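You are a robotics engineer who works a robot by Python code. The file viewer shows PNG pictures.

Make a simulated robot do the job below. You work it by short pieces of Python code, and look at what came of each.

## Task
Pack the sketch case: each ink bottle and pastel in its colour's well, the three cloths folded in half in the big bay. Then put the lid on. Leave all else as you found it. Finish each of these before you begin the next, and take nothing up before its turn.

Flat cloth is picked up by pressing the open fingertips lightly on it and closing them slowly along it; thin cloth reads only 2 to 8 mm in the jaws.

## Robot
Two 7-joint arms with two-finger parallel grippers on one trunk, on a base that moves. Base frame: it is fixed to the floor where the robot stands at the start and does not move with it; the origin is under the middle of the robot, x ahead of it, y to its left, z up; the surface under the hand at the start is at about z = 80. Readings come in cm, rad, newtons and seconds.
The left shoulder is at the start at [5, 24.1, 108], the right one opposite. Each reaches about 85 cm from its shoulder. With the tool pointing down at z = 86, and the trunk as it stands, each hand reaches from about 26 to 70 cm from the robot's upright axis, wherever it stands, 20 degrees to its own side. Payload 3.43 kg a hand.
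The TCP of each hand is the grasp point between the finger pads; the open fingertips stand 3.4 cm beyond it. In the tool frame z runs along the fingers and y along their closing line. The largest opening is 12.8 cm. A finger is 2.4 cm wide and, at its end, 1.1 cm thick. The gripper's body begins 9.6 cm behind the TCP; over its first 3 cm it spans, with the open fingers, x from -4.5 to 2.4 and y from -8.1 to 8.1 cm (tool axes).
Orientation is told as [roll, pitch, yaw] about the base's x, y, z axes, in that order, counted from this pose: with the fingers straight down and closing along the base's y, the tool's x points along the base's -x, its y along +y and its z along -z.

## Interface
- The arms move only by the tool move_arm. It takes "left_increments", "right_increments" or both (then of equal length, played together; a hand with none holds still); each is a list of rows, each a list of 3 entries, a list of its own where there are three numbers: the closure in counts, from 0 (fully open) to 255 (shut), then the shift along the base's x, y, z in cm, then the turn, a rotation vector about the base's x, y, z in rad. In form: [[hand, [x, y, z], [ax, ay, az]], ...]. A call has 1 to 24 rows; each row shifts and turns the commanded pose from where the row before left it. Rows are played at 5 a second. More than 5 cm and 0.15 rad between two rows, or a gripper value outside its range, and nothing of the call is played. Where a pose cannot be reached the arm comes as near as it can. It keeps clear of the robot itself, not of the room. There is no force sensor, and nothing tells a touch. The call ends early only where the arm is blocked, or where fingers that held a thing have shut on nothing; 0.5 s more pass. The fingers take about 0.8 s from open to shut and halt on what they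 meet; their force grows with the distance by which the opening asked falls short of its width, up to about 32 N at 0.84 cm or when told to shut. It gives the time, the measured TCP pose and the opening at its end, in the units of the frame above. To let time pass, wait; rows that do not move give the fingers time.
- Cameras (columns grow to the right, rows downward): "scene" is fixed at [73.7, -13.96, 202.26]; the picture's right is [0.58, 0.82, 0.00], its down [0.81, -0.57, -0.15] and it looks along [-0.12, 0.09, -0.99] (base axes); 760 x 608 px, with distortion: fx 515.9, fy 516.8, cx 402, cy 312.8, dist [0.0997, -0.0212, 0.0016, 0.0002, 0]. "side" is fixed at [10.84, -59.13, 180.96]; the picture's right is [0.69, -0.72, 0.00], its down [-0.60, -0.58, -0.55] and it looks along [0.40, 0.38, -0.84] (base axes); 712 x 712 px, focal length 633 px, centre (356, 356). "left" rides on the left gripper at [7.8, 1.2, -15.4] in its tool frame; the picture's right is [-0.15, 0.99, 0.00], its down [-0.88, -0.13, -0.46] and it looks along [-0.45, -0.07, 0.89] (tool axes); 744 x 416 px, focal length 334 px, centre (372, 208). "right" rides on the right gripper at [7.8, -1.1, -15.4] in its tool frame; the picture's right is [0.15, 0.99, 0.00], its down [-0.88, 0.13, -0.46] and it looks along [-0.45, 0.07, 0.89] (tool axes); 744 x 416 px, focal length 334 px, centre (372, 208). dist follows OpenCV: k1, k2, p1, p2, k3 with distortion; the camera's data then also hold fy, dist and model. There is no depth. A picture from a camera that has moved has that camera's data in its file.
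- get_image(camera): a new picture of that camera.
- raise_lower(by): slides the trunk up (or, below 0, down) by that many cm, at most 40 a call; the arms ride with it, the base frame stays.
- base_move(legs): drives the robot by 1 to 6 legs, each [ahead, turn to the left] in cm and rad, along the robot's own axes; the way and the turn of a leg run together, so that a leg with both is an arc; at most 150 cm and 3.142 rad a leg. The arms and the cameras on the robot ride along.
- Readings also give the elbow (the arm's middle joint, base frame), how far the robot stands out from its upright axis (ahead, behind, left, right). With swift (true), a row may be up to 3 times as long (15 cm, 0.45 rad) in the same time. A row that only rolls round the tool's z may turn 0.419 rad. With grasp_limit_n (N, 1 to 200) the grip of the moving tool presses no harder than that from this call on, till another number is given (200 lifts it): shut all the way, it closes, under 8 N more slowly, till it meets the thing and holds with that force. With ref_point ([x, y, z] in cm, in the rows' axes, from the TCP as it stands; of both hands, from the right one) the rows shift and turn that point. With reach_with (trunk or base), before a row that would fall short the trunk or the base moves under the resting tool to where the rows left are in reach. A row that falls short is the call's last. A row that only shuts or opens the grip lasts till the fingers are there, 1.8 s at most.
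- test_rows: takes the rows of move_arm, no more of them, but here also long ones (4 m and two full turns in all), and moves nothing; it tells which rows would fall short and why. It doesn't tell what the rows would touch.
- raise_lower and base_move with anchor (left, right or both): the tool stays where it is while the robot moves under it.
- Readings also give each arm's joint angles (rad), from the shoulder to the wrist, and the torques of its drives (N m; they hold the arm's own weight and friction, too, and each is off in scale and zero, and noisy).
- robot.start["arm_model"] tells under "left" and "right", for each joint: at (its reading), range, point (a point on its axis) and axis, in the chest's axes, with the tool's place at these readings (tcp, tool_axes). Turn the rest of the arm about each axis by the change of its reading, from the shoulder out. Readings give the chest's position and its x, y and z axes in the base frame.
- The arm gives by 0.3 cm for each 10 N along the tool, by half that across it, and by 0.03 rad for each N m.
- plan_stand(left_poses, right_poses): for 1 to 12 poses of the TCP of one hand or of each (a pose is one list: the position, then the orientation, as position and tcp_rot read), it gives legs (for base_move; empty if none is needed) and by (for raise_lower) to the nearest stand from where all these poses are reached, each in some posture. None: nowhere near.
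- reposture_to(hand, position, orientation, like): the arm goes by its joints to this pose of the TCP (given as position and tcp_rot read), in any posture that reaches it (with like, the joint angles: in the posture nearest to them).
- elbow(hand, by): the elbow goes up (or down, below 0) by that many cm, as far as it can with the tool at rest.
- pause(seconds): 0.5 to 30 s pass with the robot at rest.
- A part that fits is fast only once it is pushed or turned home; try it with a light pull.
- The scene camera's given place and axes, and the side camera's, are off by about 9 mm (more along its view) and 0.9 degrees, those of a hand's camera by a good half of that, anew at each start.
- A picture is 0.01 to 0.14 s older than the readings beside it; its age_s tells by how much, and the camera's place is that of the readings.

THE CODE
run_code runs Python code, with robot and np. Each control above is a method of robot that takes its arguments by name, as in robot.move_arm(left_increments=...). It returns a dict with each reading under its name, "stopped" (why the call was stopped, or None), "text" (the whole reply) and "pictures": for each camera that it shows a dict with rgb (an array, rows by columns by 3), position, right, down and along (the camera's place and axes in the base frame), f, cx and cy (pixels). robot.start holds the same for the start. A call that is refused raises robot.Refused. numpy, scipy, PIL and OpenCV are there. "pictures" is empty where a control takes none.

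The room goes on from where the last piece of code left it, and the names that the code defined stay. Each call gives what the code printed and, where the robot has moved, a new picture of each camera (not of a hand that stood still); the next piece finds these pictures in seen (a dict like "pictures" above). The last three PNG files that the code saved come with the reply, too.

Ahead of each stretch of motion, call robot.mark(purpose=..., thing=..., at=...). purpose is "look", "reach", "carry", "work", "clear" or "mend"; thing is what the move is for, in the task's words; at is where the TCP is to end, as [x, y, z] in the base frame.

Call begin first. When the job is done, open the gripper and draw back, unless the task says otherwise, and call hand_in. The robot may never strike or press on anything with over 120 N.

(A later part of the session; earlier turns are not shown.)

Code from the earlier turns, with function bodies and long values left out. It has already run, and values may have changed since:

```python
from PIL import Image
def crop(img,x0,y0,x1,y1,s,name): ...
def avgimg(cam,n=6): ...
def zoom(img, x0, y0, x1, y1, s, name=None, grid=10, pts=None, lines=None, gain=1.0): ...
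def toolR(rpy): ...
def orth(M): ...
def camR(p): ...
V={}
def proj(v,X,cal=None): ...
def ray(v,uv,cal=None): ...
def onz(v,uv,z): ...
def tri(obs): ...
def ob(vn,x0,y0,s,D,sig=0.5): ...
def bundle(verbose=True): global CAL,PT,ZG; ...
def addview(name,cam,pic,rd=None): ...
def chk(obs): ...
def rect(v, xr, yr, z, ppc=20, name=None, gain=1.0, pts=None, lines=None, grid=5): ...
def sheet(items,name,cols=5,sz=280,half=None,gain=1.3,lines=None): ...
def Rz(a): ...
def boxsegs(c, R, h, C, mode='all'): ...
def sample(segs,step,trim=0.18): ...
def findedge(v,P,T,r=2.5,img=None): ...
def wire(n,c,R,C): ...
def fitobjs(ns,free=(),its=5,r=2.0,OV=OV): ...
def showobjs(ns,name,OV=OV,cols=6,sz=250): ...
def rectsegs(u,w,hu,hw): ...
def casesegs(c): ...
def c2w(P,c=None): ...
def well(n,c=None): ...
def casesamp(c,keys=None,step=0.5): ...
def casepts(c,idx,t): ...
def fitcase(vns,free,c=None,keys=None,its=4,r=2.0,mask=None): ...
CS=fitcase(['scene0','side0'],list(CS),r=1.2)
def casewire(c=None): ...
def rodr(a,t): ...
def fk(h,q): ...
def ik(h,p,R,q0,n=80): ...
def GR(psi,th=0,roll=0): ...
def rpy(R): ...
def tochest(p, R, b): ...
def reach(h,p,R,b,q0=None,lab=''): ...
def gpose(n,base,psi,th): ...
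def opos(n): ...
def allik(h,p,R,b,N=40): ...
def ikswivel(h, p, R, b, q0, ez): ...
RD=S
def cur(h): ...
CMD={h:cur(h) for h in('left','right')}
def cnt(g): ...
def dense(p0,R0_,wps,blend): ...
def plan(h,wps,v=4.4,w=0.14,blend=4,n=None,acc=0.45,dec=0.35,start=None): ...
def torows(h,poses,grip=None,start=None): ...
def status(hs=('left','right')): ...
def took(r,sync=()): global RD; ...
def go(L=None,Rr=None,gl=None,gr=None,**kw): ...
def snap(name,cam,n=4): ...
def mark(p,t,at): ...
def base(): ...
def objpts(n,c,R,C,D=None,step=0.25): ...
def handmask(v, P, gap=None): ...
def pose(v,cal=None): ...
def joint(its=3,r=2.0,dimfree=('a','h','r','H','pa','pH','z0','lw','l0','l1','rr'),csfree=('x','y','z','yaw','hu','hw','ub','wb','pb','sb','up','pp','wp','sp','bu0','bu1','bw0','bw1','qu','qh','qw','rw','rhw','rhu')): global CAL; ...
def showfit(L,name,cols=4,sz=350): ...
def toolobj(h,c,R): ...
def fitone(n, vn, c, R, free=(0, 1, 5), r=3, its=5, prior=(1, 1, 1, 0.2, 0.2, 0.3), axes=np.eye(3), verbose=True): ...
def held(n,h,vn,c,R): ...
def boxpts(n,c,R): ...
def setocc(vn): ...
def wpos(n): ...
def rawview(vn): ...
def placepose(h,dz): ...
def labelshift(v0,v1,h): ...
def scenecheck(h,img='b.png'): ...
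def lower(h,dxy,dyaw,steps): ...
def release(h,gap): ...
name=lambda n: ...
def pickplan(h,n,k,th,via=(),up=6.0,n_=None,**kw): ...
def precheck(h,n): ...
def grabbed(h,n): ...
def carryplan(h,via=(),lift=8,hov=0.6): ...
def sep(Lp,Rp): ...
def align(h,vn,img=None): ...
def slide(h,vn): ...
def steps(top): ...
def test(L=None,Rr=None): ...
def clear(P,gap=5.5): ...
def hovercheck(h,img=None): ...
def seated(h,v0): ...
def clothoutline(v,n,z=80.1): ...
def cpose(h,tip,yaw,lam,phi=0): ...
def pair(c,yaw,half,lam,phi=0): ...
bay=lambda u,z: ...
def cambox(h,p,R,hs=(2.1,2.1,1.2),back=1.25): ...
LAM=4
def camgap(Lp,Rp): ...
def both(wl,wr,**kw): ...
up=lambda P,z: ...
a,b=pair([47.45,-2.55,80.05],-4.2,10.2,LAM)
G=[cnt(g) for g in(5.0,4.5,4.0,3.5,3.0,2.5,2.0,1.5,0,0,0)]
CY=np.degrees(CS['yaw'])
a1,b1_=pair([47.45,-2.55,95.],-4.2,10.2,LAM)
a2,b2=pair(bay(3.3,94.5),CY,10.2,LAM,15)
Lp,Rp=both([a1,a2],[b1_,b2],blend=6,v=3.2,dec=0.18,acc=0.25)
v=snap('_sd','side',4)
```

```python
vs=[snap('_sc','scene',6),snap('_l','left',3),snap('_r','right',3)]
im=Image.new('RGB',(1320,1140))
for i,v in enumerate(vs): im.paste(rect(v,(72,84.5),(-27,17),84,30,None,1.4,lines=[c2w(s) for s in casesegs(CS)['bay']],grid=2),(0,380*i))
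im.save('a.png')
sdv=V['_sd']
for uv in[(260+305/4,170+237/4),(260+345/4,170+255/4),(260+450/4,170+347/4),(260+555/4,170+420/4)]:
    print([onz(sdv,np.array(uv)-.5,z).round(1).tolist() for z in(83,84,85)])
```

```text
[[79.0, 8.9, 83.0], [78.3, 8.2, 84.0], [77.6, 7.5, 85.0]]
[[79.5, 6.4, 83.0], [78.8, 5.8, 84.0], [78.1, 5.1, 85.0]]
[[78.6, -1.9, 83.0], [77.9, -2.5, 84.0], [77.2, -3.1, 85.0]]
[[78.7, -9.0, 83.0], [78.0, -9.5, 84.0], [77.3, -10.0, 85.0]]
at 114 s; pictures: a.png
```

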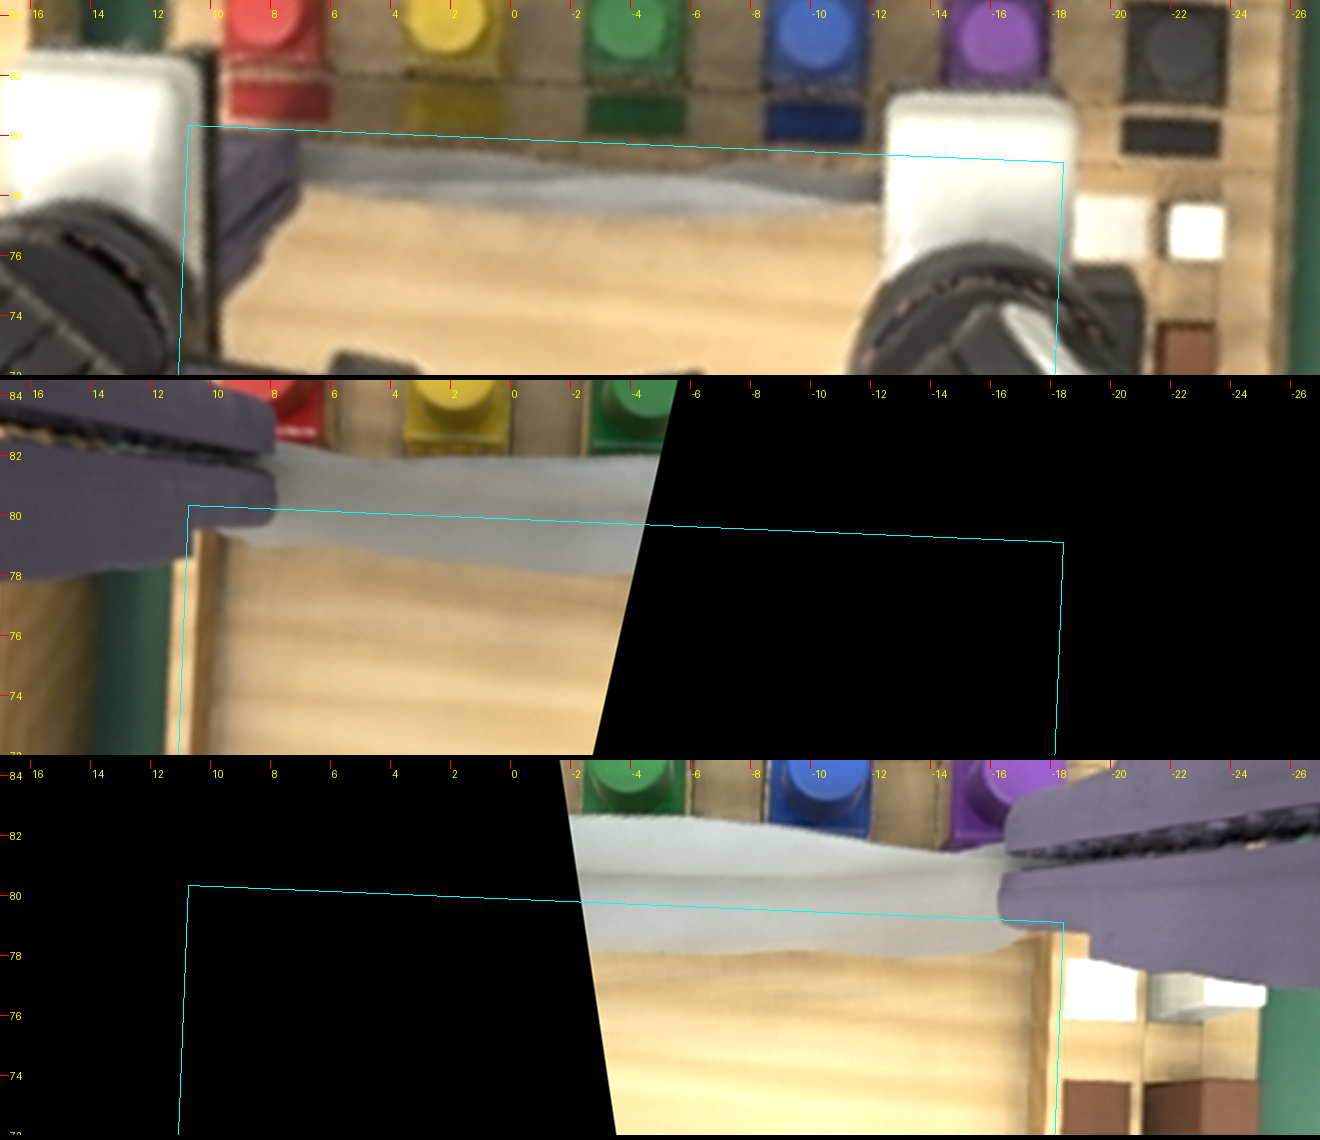

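```python
def layplan(dz=0,w=0,start=None):
    W=[(3.5,92.4,16),(1.8,90.9,18),(-1.1,88.7,21),(-4,85.8,24),(-6.1,83.4,27),(-6.9,82.4,28)]
    PP=[pair(bay(u,z+dz)+Rz(CS['yaw'])@[0,w,0],CY,10.2,LAM,phi) for u,z,phi in W]
    return both([p[0] for p in PP],[p[1] for p in PP],blend=1.5,v=1.7,dec=0.3,acc=0.4)
Lp,Rp=layplan(); print(len(Lp))
if test(L=Lp,Rr=Rp):
    mark('work','grey cloth',Rp[-1][0]); go(L=Lp,Rr=Rp); status()
def bayview(name='a.png',z=81.5):
    vs=[snap('_sc','scene',6),snap('_sd','side',4)]
    im=Image.new('RGB',(1080,1260))
    for i,v in enumerate(vs): im.paste(rect(v,(61,82),(-21,15),z,30,None,1.25,lines=[c2w(s) for s in casesegs(CS)['bay']],grid=2),(0,630*i))
    im.save(name)
bayview()
```

```text
13
test 13 rows: every row is in reach
left [66.65  7.07 85.42] [-28.2   3.5  85.6] gap 0.23 err [-0.02 -0.04  0.03] [ 0.  -0.1 -0.1] q [ 2.08  0.36 -2.23  1.93 -1.81  0.87  0.03] elb [46.9, 33.6, 121.51]
right [ 65.7  -13.79  85.65] [ 27.9   3.3 -90.3] gap 0.23 err [-0.11 -0.04  0.26] [-0.2  0.2  0.2] q [ 1.78  0.71 -1.87  2.04 -1.99  1.21 -0.1 ] elb [45.0, -42.7, 112.8]
t 117.2 base [15.66, 0.07, -0.001] chest [15.59, 0.01, 108.09] stopped None
at 117 s; pictures: scene, right, left, side, a.png
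```

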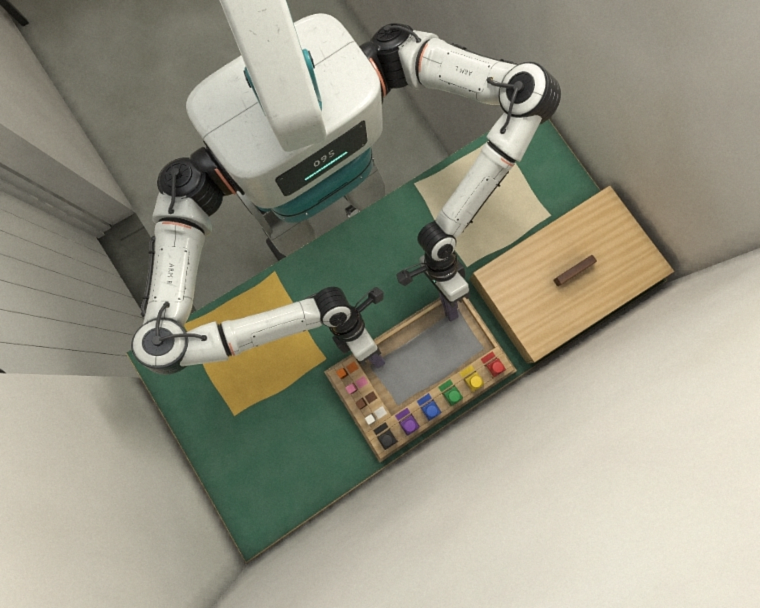

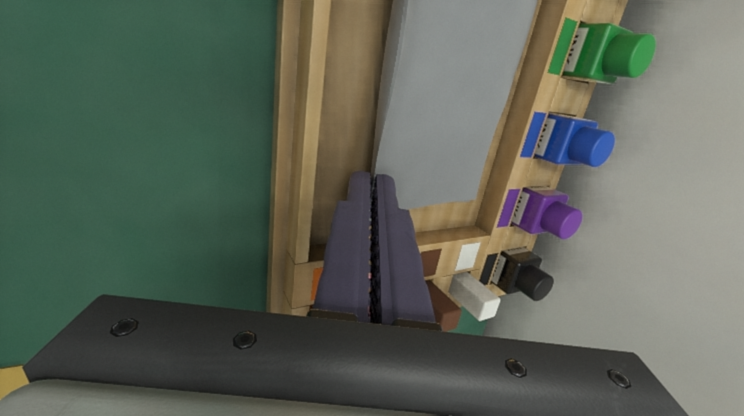

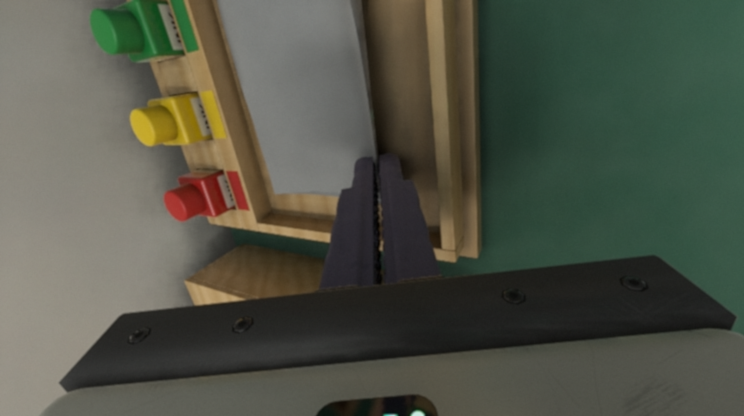

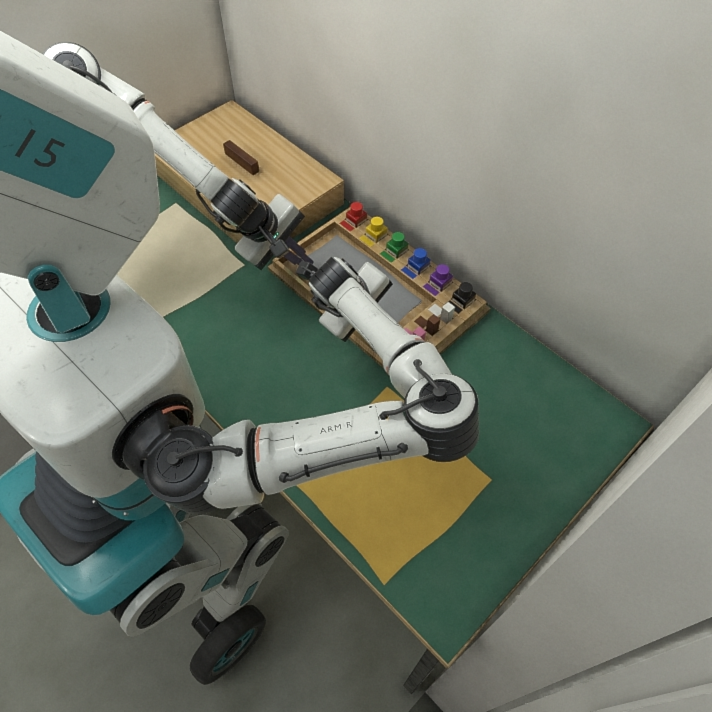

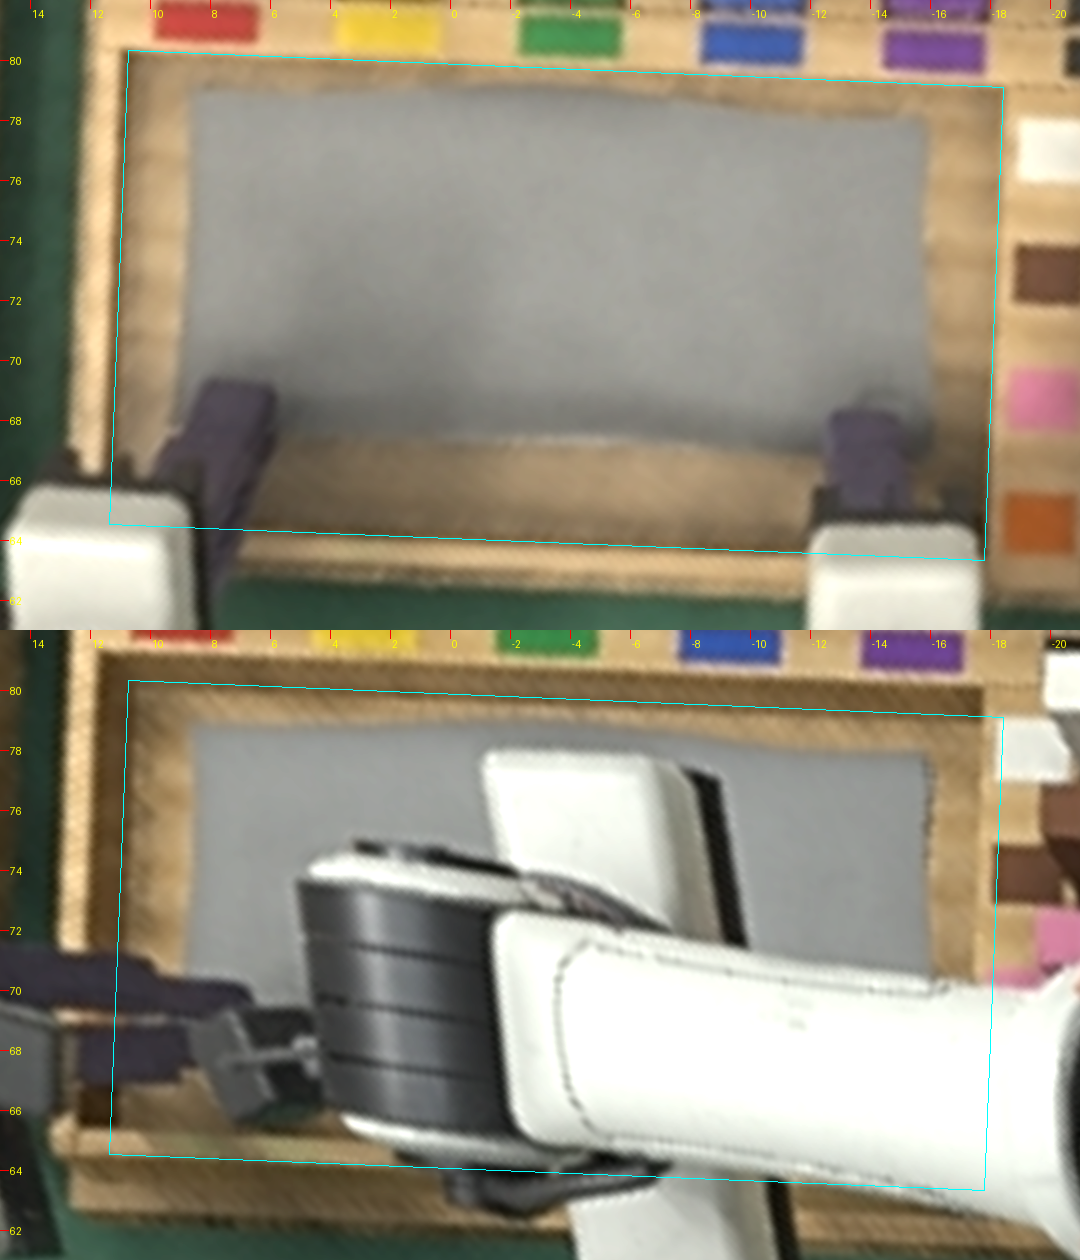

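```python
def prepose(P,dturn):
    b=base(); B=Rz(-np.radians(dturn)); o=np.array([b[0],b[1],0]); return o+B@(P[0]-o),B@P[1]
def letgo(thing):
    mark('clear',thing,CMD['right'][0]); go(L=[CMD['left']],Rr=[CMD['right']],gl=cnt(1.5),gr=cnt(1.5))
back=lambda P,d:(P[0]-d*P[1][:,2],P[1])
letgo('grey cloth')
CC=np.array([48.9,30.3,80.05]); TURN=13
ca,cb=pair(CC,-4.2,10.2,LAM)
Lp,Rp=both([back(CMD['left'],3),up(back(CMD['left'],4),7),prepose(up(ca,11),TURN)],[back(CMD['right'],3),up(back(CMD['right'],4),7),prepose(up(cb,11),TURN)],blend=[1.5,4],acc=0.15,v=4)
camgap(Lp,Rp); print([p[0].round(0).tolist() for p in Lp])
if test(L=Lp,Rr=Rp):
    mark('reach','cream cloth',cb[0]); G=[cnt(1.5)]*5+[cnt(5.0)]; go(L=Lp,Rr=Rp,gl=G,gr=G); status(); print(RD['stands out'])
bayview()
```

```text
camera gap min 2.3
[[67.0, 7.0, 86.0], [66.0, 7.0, 86.0], [66.0, 7.0, 87.0], [65.0, 7.0, 89.0], [65.0, 7.0, 91.0], [65.0, 8.0, 94.0], [64.0, 10.0, 96.0], [63.0, 13.0, 96.0], [62.0, 17.0, 95.0], [61.0, 20.0, 95.0], [60.0, 23.0, 95.0], [59.0, 27.0, 95.0], [59.0, 30.0, 95.0], [58.0, 31.0, 94.0], [58.0, 32.0, 94.0]]
test 15 rows: every row is in reach
left [57.92 31.99 94.49] [-0.2  4.2 72.8] gap 5.05 err [-0.03 -0.01  0.05] [-0.2 -0.1  0. ] q [ 2.28  1.07 -2.15  1.84 -1.18  1.53 -1.21] elb [33.5, 50.6, 117.8]
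right [51.64 12.   94.72] [   0.2    3.9 -106.9] gap 5.05 err [-0.13 -0.06  0.28] [-0.1 -0.1  0.3] q [ 1.9  -0.08 -1.58  1.51 -1.26  1.5   0.31] elb [49.7, -19.5, 117.9]
t 121.4 base [15.66, 0.07, -0.001] chest [15.59, -0.0, 107.97] stopped None
[50.0, 28.0, 58.0, 30.0]
at 121 s; pictures: scene, right, left, side, a.png
```

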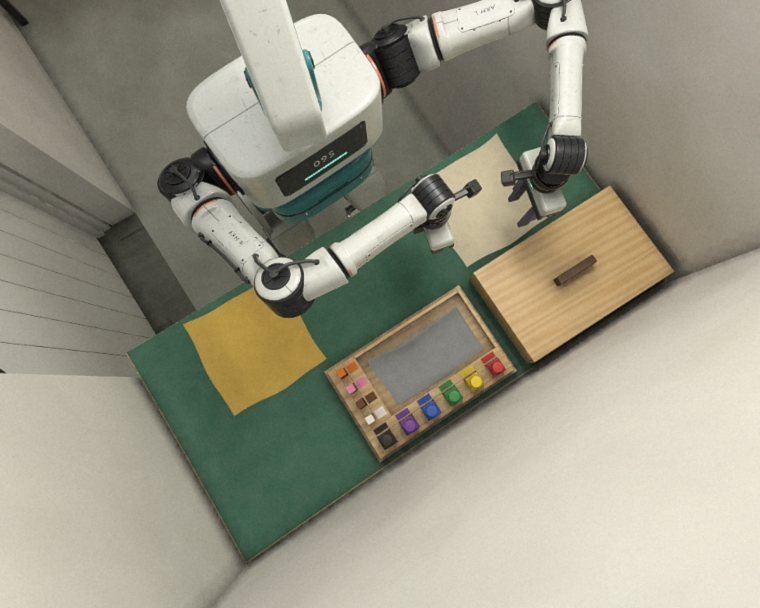

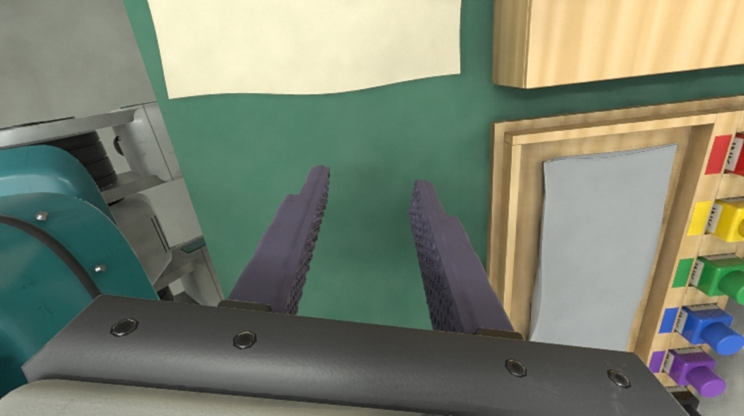

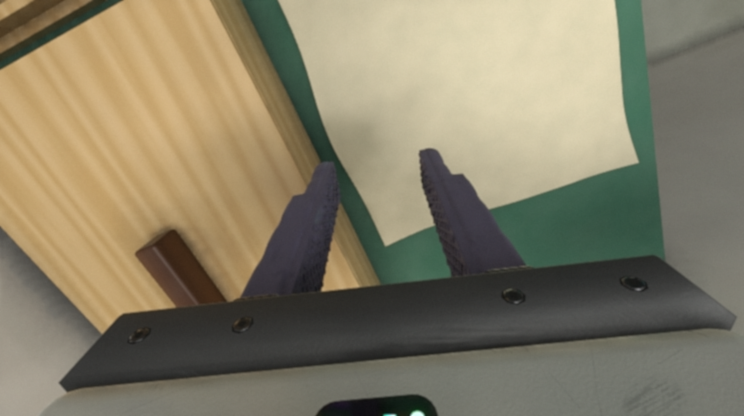

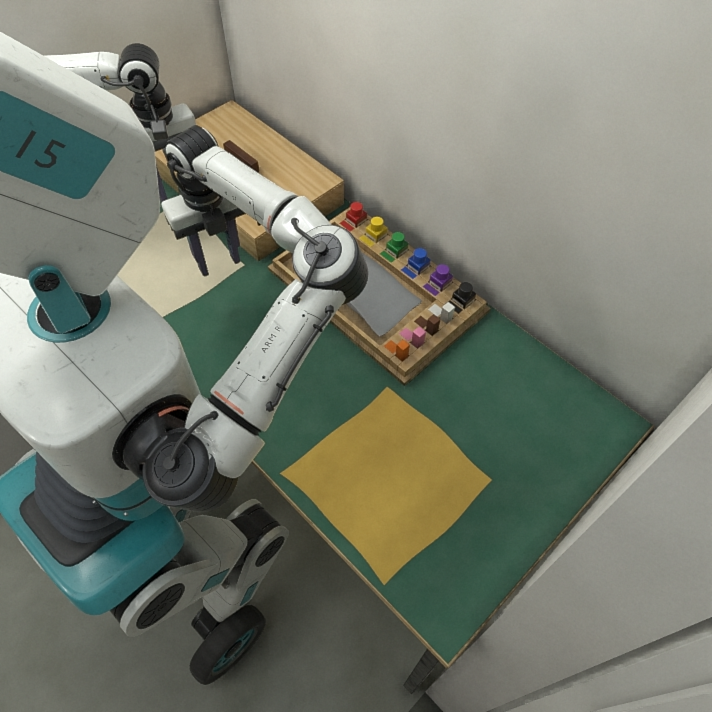

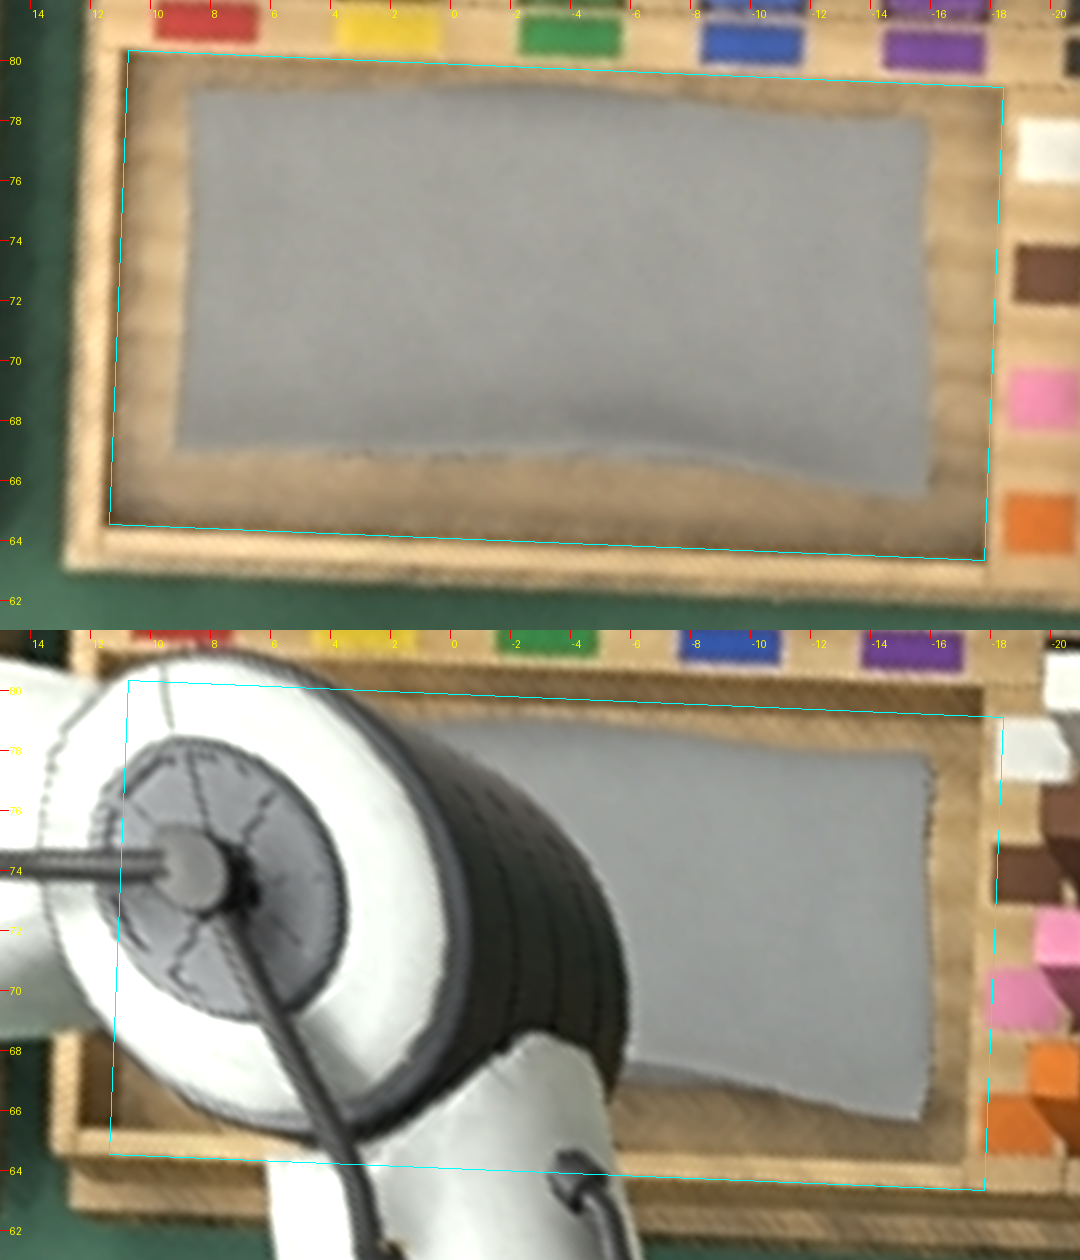

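```python
qL=np.array(RD['left_joint angles']); print(RD['left_joint torques'])
for ez in(118,124,128,131,134):
    q,e=ikswivel('left',*CMD['left'],base(),qL,ez); E=fk('left',q)[2][3]; E2=Rz(np.radians(TURN))@E
    print(ez,q,'elbow now',(E+[15.6,0,108]).round(1),'after turn',(E2+[15.6,0,108]).round(1))
for ez in(120,124,128):
    q,e=ikswivel('left',*ca,(15.6,0,TURN,108),qL,ez); print('pinch',q,round(e,2),(Rz(np.radians(TURN))@fk('left',q)[2][3]+[15.6,0,108]).round(1))
# wall from the ambient line beside the table and lid
v=snap('_r','right',3)
print('belly',[ (onz(v,uv,z)).round(1).tolist() for uv in[(42,216),(99,268)] for z in(86,88,90)])
print('hip',[ (onz(v,uv,z)).round(1).tolist() for uv in[(132,120),(172,180),(165,255)] for z in(70,76,80)])
```

```text
[10.52, -2.77, 6.39, -2.16, 0.18, -0.02, -0.03]
118 [ 2.29  1.07 -2.16  1.83 -1.17  1.52 -1.21] elbow now [ 33.7  50.5 118. ] after turn [ 21.8  53.2 118. ]
124 [ 2.57  0.91 -2.57  1.83 -1.    1.33 -1.32] elbow now [ 32.8  48.  123.8] after turn [ 21.5  50.6 123.8]
128 [ 2.57  0.91 -2.57  1.83 -0.99  1.33 -1.32] elbow now [ 32.8  47.9 123.8] after turn [ 21.6  50.6 123.8]
131 [ 2.57  0.91 -2.57  1.83 -0.99  1.33 -1.32] elbow now [ 32.8  47.9 123.8] after turn [ 21.6  50.5 123.8]
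134 [ 2.57  0.91 -2.57  1.83 -0.99  1.33 -1.32] elbow now [ 32.9  47.8 123.9] after turn [ 21.7  50.5 123.9]
pinch [ 2.3   0.96 -2.57  1.89 -1.2   1.1  -1.24] 0.01 [ 24.2  52.1 119.3]
pinch [ 2.3   0.95 -2.57  1.89 -1.2   1.1  -1.24] 0.04 [ 24.2  52.1 119.4]
pinch [ 2.3   0.95 -2.57  1.89 -1.2   1.11 -1.24] 0.08 [ 24.3  52.  119.4]
belly [[25.3, 12.1, 86.0], [27.5, 12.7, 88.0], [29.8, 13.3, 90.0], [27.5, 6.9, 86.0], [29.6, 7.9, 88.0], [31.6, 8.9, 90.0]]
hip [[24.4, 17.5, 70.0], [28.6, 17.8, 76.0], [31.3, 17.9, 80.0], [26.2, 9.8, 70.0], [30.1, 11.1, 76.0], [32.7, 12.1, 80.0], [21.2, -0.5, 70.0], [25.8, 2.4, 76.0], [28.9, 4.3, 80.0]]
at 121 s; pictures: none, as the robot has not moved
```

```python
def arc(b,s,t):
    h=np.radians(b[2]);t=np.radians(t); ch=s*(np.sinc(t/2/np.pi)); return (b[0]+ch*np.cos(h+t/2),b[1]+ch*np.sin(h+t/2),b[2]+np.degrees(t),b[3])
qR=np.array(RD['right_joint angles'])
def elb(h,P,b,q0,ez):
    q,e=ikswivel(h,*P,b,q0,ez); return q,e,Rz(np.radians(b[2]))@fk(h,q)[2][3]+[b[0],b[1],b[3]]
for s,t in[(0,25),(-6,15),(-6,25),(-10,15),(-10,22),(-13,15),(-13,22),(-16,18)]:
    b=arc(base(),s,t); o=[]
    for P in(ca,up(ca,15)):
        for ez in(114,120,126): o.append(elb('left',P,b,qL,ez)[2][1:].round(0).tolist())
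    q,e,E=elb('right',cb,b,qR,116)
    print(s,t,np.round(b[:2],1),o,'right',round(e,2),q[[1,3]])
```

```text
0 25 [15.6  0. ] [[52.0, 114.0], [49.0, 120.0], [47.0, 123.0], [52.0, 114.0], [50.0, 120.0], [47.0, 126.0]] right 0.0 [0.12 1.76]
-6 15 [ 9.7 -0.8] [[51.0, 114.0], [48.0, 120.0], [47.0, 121.0], [51.0, 114.0], [50.0, 120.0], [46.0, 126.0]] right 0.0 [-0.1  1.4]
-6 25 [ 9.8 -1.3] [[48.0, 114.0], [44.0, 120.0], [43.0, 121.0], [48.0, 114.0], [46.0, 120.0], [42.0, 126.0]] right 0.0 [0.12 1.58]
-10 15 [ 5.7 -1.3] [[49.0, 114.0], [45.0, 120.0], [45.0, 120.0], [48.0, 114.0], [47.0, 120.0], [43.0, 126.0]] right 0.0 [-0.13  1.24]
-10 22 [ 5.8 -1.9] [[46.0, 114.0], [42.0, 120.0], [42.0, 120.0], [46.0, 114.0], [44.0, 120.0], [39.0, 126.0]] right 0.0 [0.04 1.38]
-13 15 [ 2.7 -1.7] [[46.0, 114.0], [43.0, 119.0], [43.0, 119.0], [46.0, 114.0], [45.0, 120.0], [41.0, 125.0]] right 0.0 [-0.17  1.1 ]
-13 22 [ 2.9 -2.5] [[43.0, 114.0], [40.0, 118.0], [40.0, 118.0], [42.0, 114.0], [41.0, 120.0], [37.0, 124.0]] right 0.0 [0.   1.25]
-16 18 [-0.1 -2.5] [[41.0, 114.0], [39.0, 117.0], [39.0, 117.0], [41.0, 114.0], [39.0, 120.0], [37.0, 123.0]] right 0.0 [-0.16  1.01]
at 121 s; pictures: none, as the robot has not moved
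```

```python
for f in(0,.1,.25,.5,1):
    b=arc(base(),-9*f,21*f); q,e,E=elb('left',CMD['left'],b,qL,117.8); print(f,E.round(1),round(e,2),q[3].round(2),end=' | ')
print()
mark('reach','cream cloth',cb[0])
r=robot.base_move(legs=[[-9,float(np.radians(21))]],anchor='both'); took(r,('left','right')); status(); print(r['stands out'],base())
Lp,Rp=both([up(ca,5),up(ca,0.6)],[up(cb,5),up(cb,0.6)],blend=3,dec=0.25)
Lp+=[up(ca,0.25),ca];Rp+=[up(cb,0.25),cb]; camgap(Lp,Rp); clear(Lp); test(L=Lp,Rr=Rp)
qL=np.array(RD['left_joint angles']); print([elb('left',P,base(),qL,ez)[2].round(0).tolist() for P in (up(ca,5),ca) for ez in (110,116)])
```

```text
0 [ 33.6  50.5 117.8] 0.0 1.83 | 0.1 [ 33.2  50.  117.8] 0.0 1.76 | 0.25 [ 32.5  48.8 117.8] 0.0 1.64 | 0.5 [ 31.2  46.2 117.8] 0.0 1.42 | 1 [ 28.6  36.9 117.8] 0.0 0.82 | 
left [58.13 31.9  94.48] [ 0.2  4.1 73. ] gap 5.05 err [0. 0. 0.] [0. 0. 0.] q [ 1.9   0.2  -1.96  0.81 -1.05  1.58 -1.68] elb [28.9, 37.2, 117.2]
right [51.81 11.94 94.74] [   0.1    4.2 -106.9] gap 5.05 err [0. 0. 0.] [0. 0. 0.] q [ 1.89  0.33 -1.66  1.56 -1.29  1.52  0.31] elb [49.8, -19.7, 117.2]
t 125.2 base [6.74, -1.78, 0.364] chest [6.91, -1.62, 108.05] stopped None
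[67.0, 28.0, 36.0, 38.0] (6.91, -1.62, np.float64(20.928909161000472), 108.05)
camera gap min 2.5
clear: back 25.0 right 84.5 left 9.0 lowest 80.0
test 9 rows: every row is in reach
[[20.0, 48.0, 110.0], [20.0, 47.0, 116.0], [20.0, 48.0, 110.0], [21.0, 46.0, 116.0]]
at 125 s; pictures: scene, side
```

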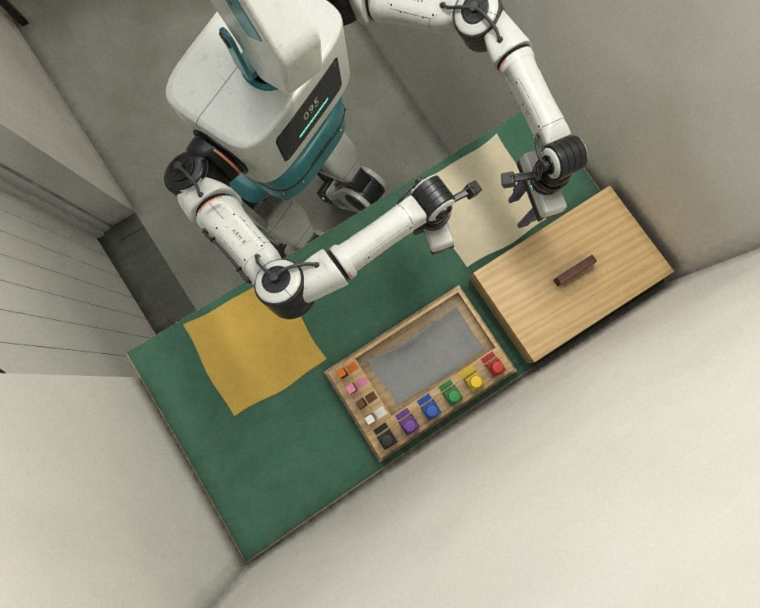

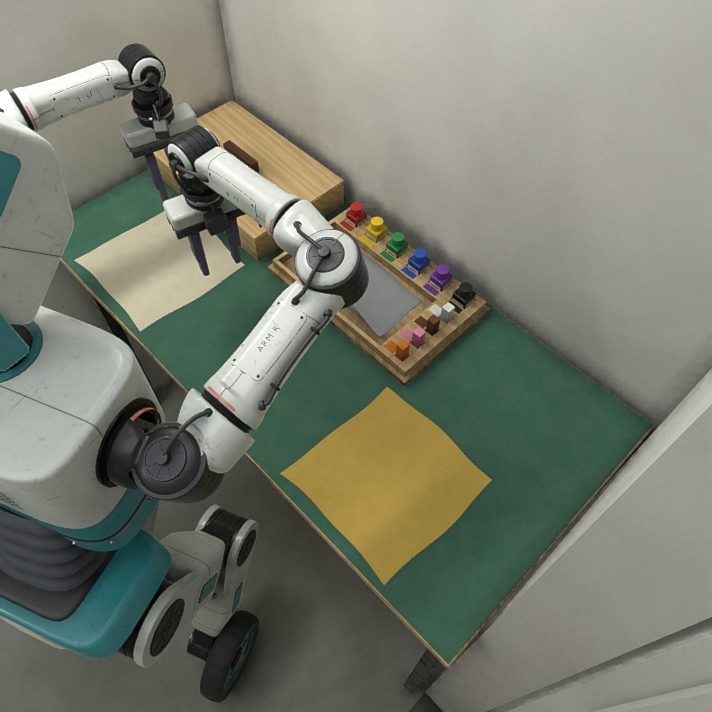

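```python
def pinch(a,b,thing):
    ez=[cur(h)[0][2]-CMD[h][0][2] for h in('left','right')]; print('touch',np.round(ez,2),'tcp z',[cur(h)[0][2] for h in('left','right')])
    if not(0.12<ez[0]<0.45 and 0.17<ez[1]<0.5): return False
    mark('work',thing,b[0]); G=[cnt(g) for g in(4.4,3.8,3.2,2.6,2.0,1.4,0,0)]
    go(L=[up(a,-0.08)]*len(G),Rr=[up(b,-0.08)]*len(G),gl=G,gr=G); status(); return True
mark('reach','cream cloth',cb[0]); ok=go(L=Lp,Rr=Rp); status(); print(RD['left_joint torques'],RD['right_joint torques'])
if ok: pinch(ca,cb,'cream cloth')
```

```text
left [49.62 40.71 83.61] [-0.1  4.1 85.5] gap 5.05 err [-0.04  0.    0.17] [-0.1 -0.1 -0.3] q [ 1.85  0.61 -2.09  1.31 -1.17  1.29 -1.44] elb [21.0, 47.1, 114.5]
right [48.11 19.9  83.61] [  0.1   4.2 -94.3] gap 5.05 err [-0.03  0.01  0.17] [ 0.2 -0.1 -0.1] q [ 1.69  0.07 -1.75  1.4  -1.44  1.35  0.18] elb [49.1, -11.5, 111.3]
t 127.2 base [6.73, -1.78, 0.364] chest [6.87, -1.66, 108.05] stopped None
[14.03, 0.81, 5.13, -1.58, 0.16, -0.23, -0.04] [11.69, -0.28, 4.44, -1.05, -0.1, -0.23, 0.03]
touch [0.17 0.17] tcp z [np.float64(83.61), np.float64(83.61)]
at 127 s; pictures: scene, right, left, side
```

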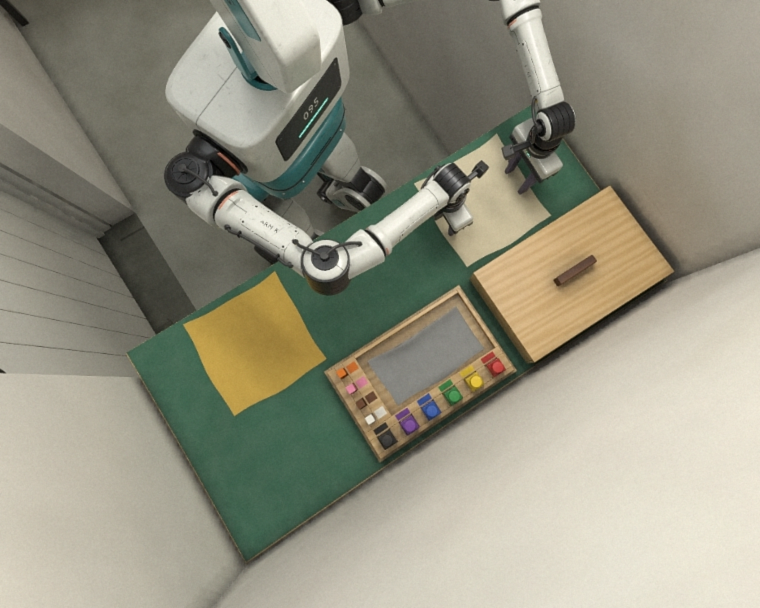

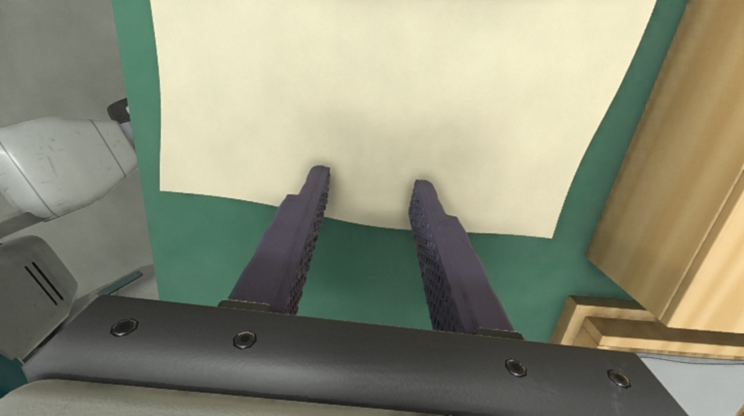

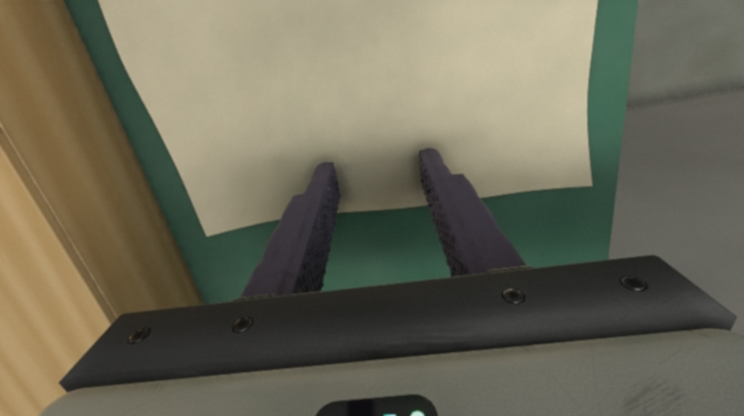

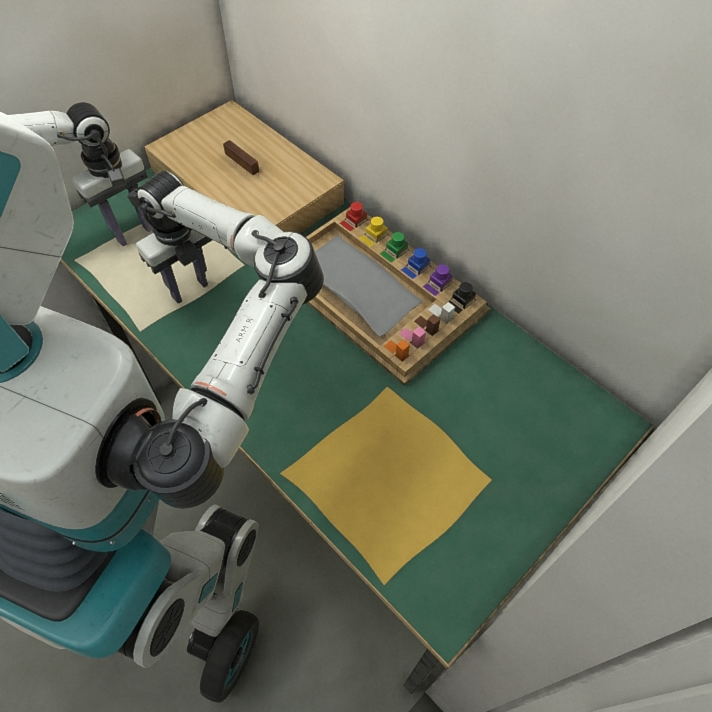

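```python
def pinch(a,b,thing):
    ez=[cur(h)[0][2]-CMD[h][0][2] for h in('left','right')]; print('touch',np.round(ez,2))
    if not(0.1<ez[0]<0.45 and 0.1<ez[1]<0.5): return False
    mark('work',thing,b[0]); G=[cnt(g) for g in(4.4,3.8,3.2,2.6,2.0,1.4,0,0)]
    go(L=[up(a,-0.08)]*len(G),Rr=[up(b,-0.08)]*len(G),gl=G,gr=G); status(); return True
pinch(ca,cb,'cream cloth')
LEG=(8,-37); bn=arc(base(),*LEG); print(bn)
def prepose2(P,bn):
    b=base(); B=Rz(np.radians(b[2]-bn[2])); return np.array([b[0],b[1],0])+B@(P[0]-[bn[0],bn[1],0]),B@P[1]
def pairpath(keys,step=6):
    # keys: (centre,yaw,phi); keeps the hands' spacing while turning
    out=[]
    for (c0,y0,f0),(c1,y1,f1) in zip(keys[:-1],keys[1:]):
        n=max(1,int(np.ceil(abs(y1-y0)/step)))
        for t in np.linspace(0,1,n+1)[1:]: out.append(pair(np.array(c0)*(1-t)+np.array(c1)*t,y0*(1-t)+y1*t,10.2,LAM,f0*(1-t)+f1*t))
    return [p[0] for p in out],[p[1] for p in out]
cpre=prepose2((bay(-1,99),np.eye(3)),bn)[0]; ypre=CY+base()[2]-bn[2]; print(cpre,ypre)
wl,wr=pairpath([(CC,-4.2,0),(CC+[0,0,12],-4.2,0),(cpre,ypre,12)])
Lp,Rp=both(wl,wr,blend=3,v=3.0,w=0.11,acc=0.25,dec=0.2); camgap(Lp,Rp); clear(Lp,0); print('spacing',np.ptp([np.linalg.norm(a[0]-b[0]) for a,b in zip(Lp,Rp)]).round(2))
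test(L=Lp,Rr=Rp); qL=np.array(RD['left_joint angles']); print([elb('left',P,base(),qL,114)[2].round(0).tolist() for P in Lp[::3]])
```

```text
touch [0.17 0.17]
left [49.74 40.64 83.62] [-0.2  3.8 85.9] gap 0.23 err [ 0.08 -0.07  0.26] [ 0.2 -0.2  0.1] q [ 1.86  0.61 -2.09  1.31 -1.18  1.29 -1.43] elb [21.1, 47.1, 114.5]
right [48.11 19.92 83.6 ] [  0.    4.2 -94.3] gap 0.23 err [-0.03  0.03  0.24] [ 0.2 -0.  -0.1] q [ 1.69  0.07 -1.75  1.4  -1.44  1.35  0.18] elb [49.1, -11.5, 111.2]
t 132.4 base [6.73, -1.78, 0.364] chest [6.87, -1.66, 108.04] stopped None
(np.float64(14.724652563972937), np.float64(-1.326822328179093), np.float64(-16.071090838999528), 108.04)
[55.38 32.01 99.  ] 34.62801321072362
camera gap min 2.9
clear: back 33.7 right 90.1 left 8.7 lowest 80.3
spacing 0.03
test 15 rows: every row is in reach
[[21.0, 47.0, 114.0], [20.0, 48.0, 114.0], [20.0, 48.0, 114.0], [18.0, 49.0, 114.0], [18.0, 49.0, 114.0]]
at 132 s; pictures: scene, right, left, side
```

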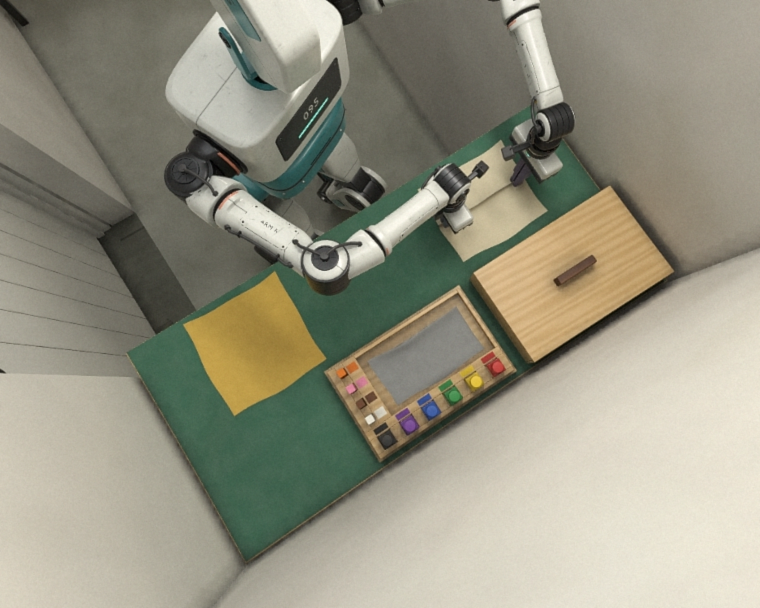

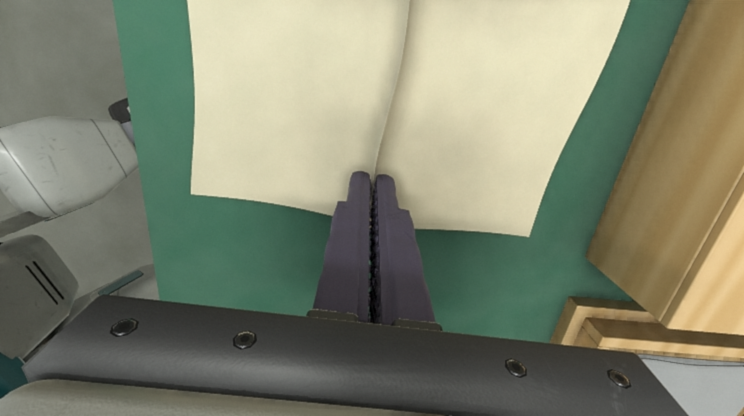

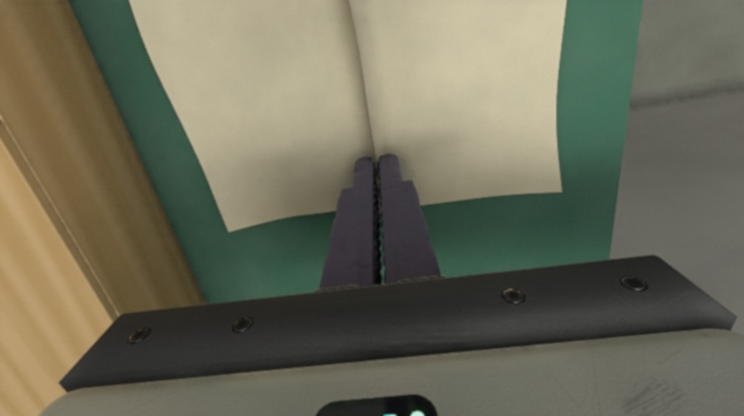

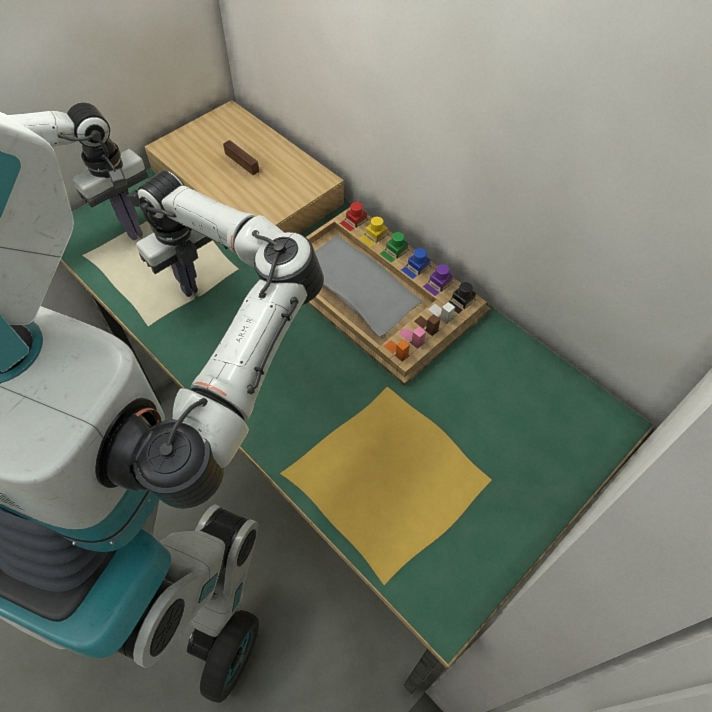

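```python
a2,b2=pair(bay(3.3,95.0),CY,10.2,LAM,15)
mark('carry','cream cloth',b2[0]); ok=go(L=Lp,Rr=Rp); status()
def tips(): return [cur(h)[0]+3.4*cur(h)[1][:,2] for h in('left','right')]
if ok and min(RD['left_finger_gap'],RD['right_finger_gap'])>0.12:
    r=robot.base_move(legs=[[LEG[0],float(np.radians(LEG[1]))]]); took(r,('left','right')); status(); print(tips(),base())
    if not r['stopped']:
        Lp,Rp=both([a2],[b2],v=1.8,acc=0.3,dec=0.25)
        if test(L=Lp,Rr=Rp): go(L=Lp,Rr=Rp); status()
vs=[snap('_sc','scene',6),snap('_l','left',3),snap('_r','right',3)]
im=Image.new('RGB',(1320,380))
im.paste(rect(vs[0],(72,84.5),(-27,17),84,30,None,1.2,lines=[c2w(s) for s in casesegs(CS)['bay']],grid=2),(0,0)); im.save('a.png')
```

```text
left [ 48.85  40.17 102.29] [-11.9   3.9 123.6] gap 0.23 err [-0.02 -0.03 -0.03] [-0.   0.1 -0.2] q [ 2.28  0.68 -2.08  1.5  -1.16  1.42 -0.64] elb [15.0, 46.7, 123.6]
right [ 60.84  23.06 102.23] [ 12.2   3.9 -54.4] gap 0.23 err [ 0.11  0.04 -0.09] [ 0.1 -0.2  0.2] q [ 1.9  -0.08 -1.55  0.74 -1.4   1.59 -0.98] elb [45.7, -7.7, 117.9]
t 136.4 base [6.73, -1.78, 0.364] chest [6.92, -1.62, 107.96] stopped None
left [ 73.36   7.1  102.3 ] [-12.2   3.8  86.9] gap 0.23 err [0. 0. 0.] [0. 0. 0.] q [ 2.28  0.68 -2.08  1.51 -1.17  1.41 -0.64] elb [50.1, 32.6, 123.6]
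right [ 72.67 -13.76 102.22] [ 12.3   3.8 -91.2] gap 0.23 err [0. 0. 0.] [0. 0. 0.] q [ 1.9  -0.08 -1.55  0.74 -1.4   1.59 -0.98] elb [42.2, -29.4, 117.9]
t 138.8 base [14.78, -1.23, -0.276] chest [14.72, -1.27, 107.96] stopped None
[array([74.07,  6.84, 98.98]), array([ 73.4 , -13.56,  98.91])] (14.72, -1.27, np.float64(-15.830494418910913), 107.96)
test 7 rows: every row is in reach
left [77.57  6.67 98.28] [-15.    4.1  86.5] gap 0.23 err [-0.01  0.01  0.  ] [-0.3  0.  -0.1] q [ 2.17  0.65 -2.09  1.43 -1.25  1.3  -0.68] elb [51.9, 31.4, 121.6]
right [ 76.69 -14.22  98.22] [ 15.    3.8 -91.1] gap 0.23 err [-0.03 -0.02 -0.06] [-0.1  0.   0.2] q [ 1.82 -0.18 -1.59  0.53 -1.45  1.49 -1.1 ] elb [43.1, -26.6, 115.3]
t 140.7 base [14.79, -1.23, -0.276] chest [14.73, -1.26, 107.96] stopped None
at 141 s; pictures: scene, right, left, side, a.png
```

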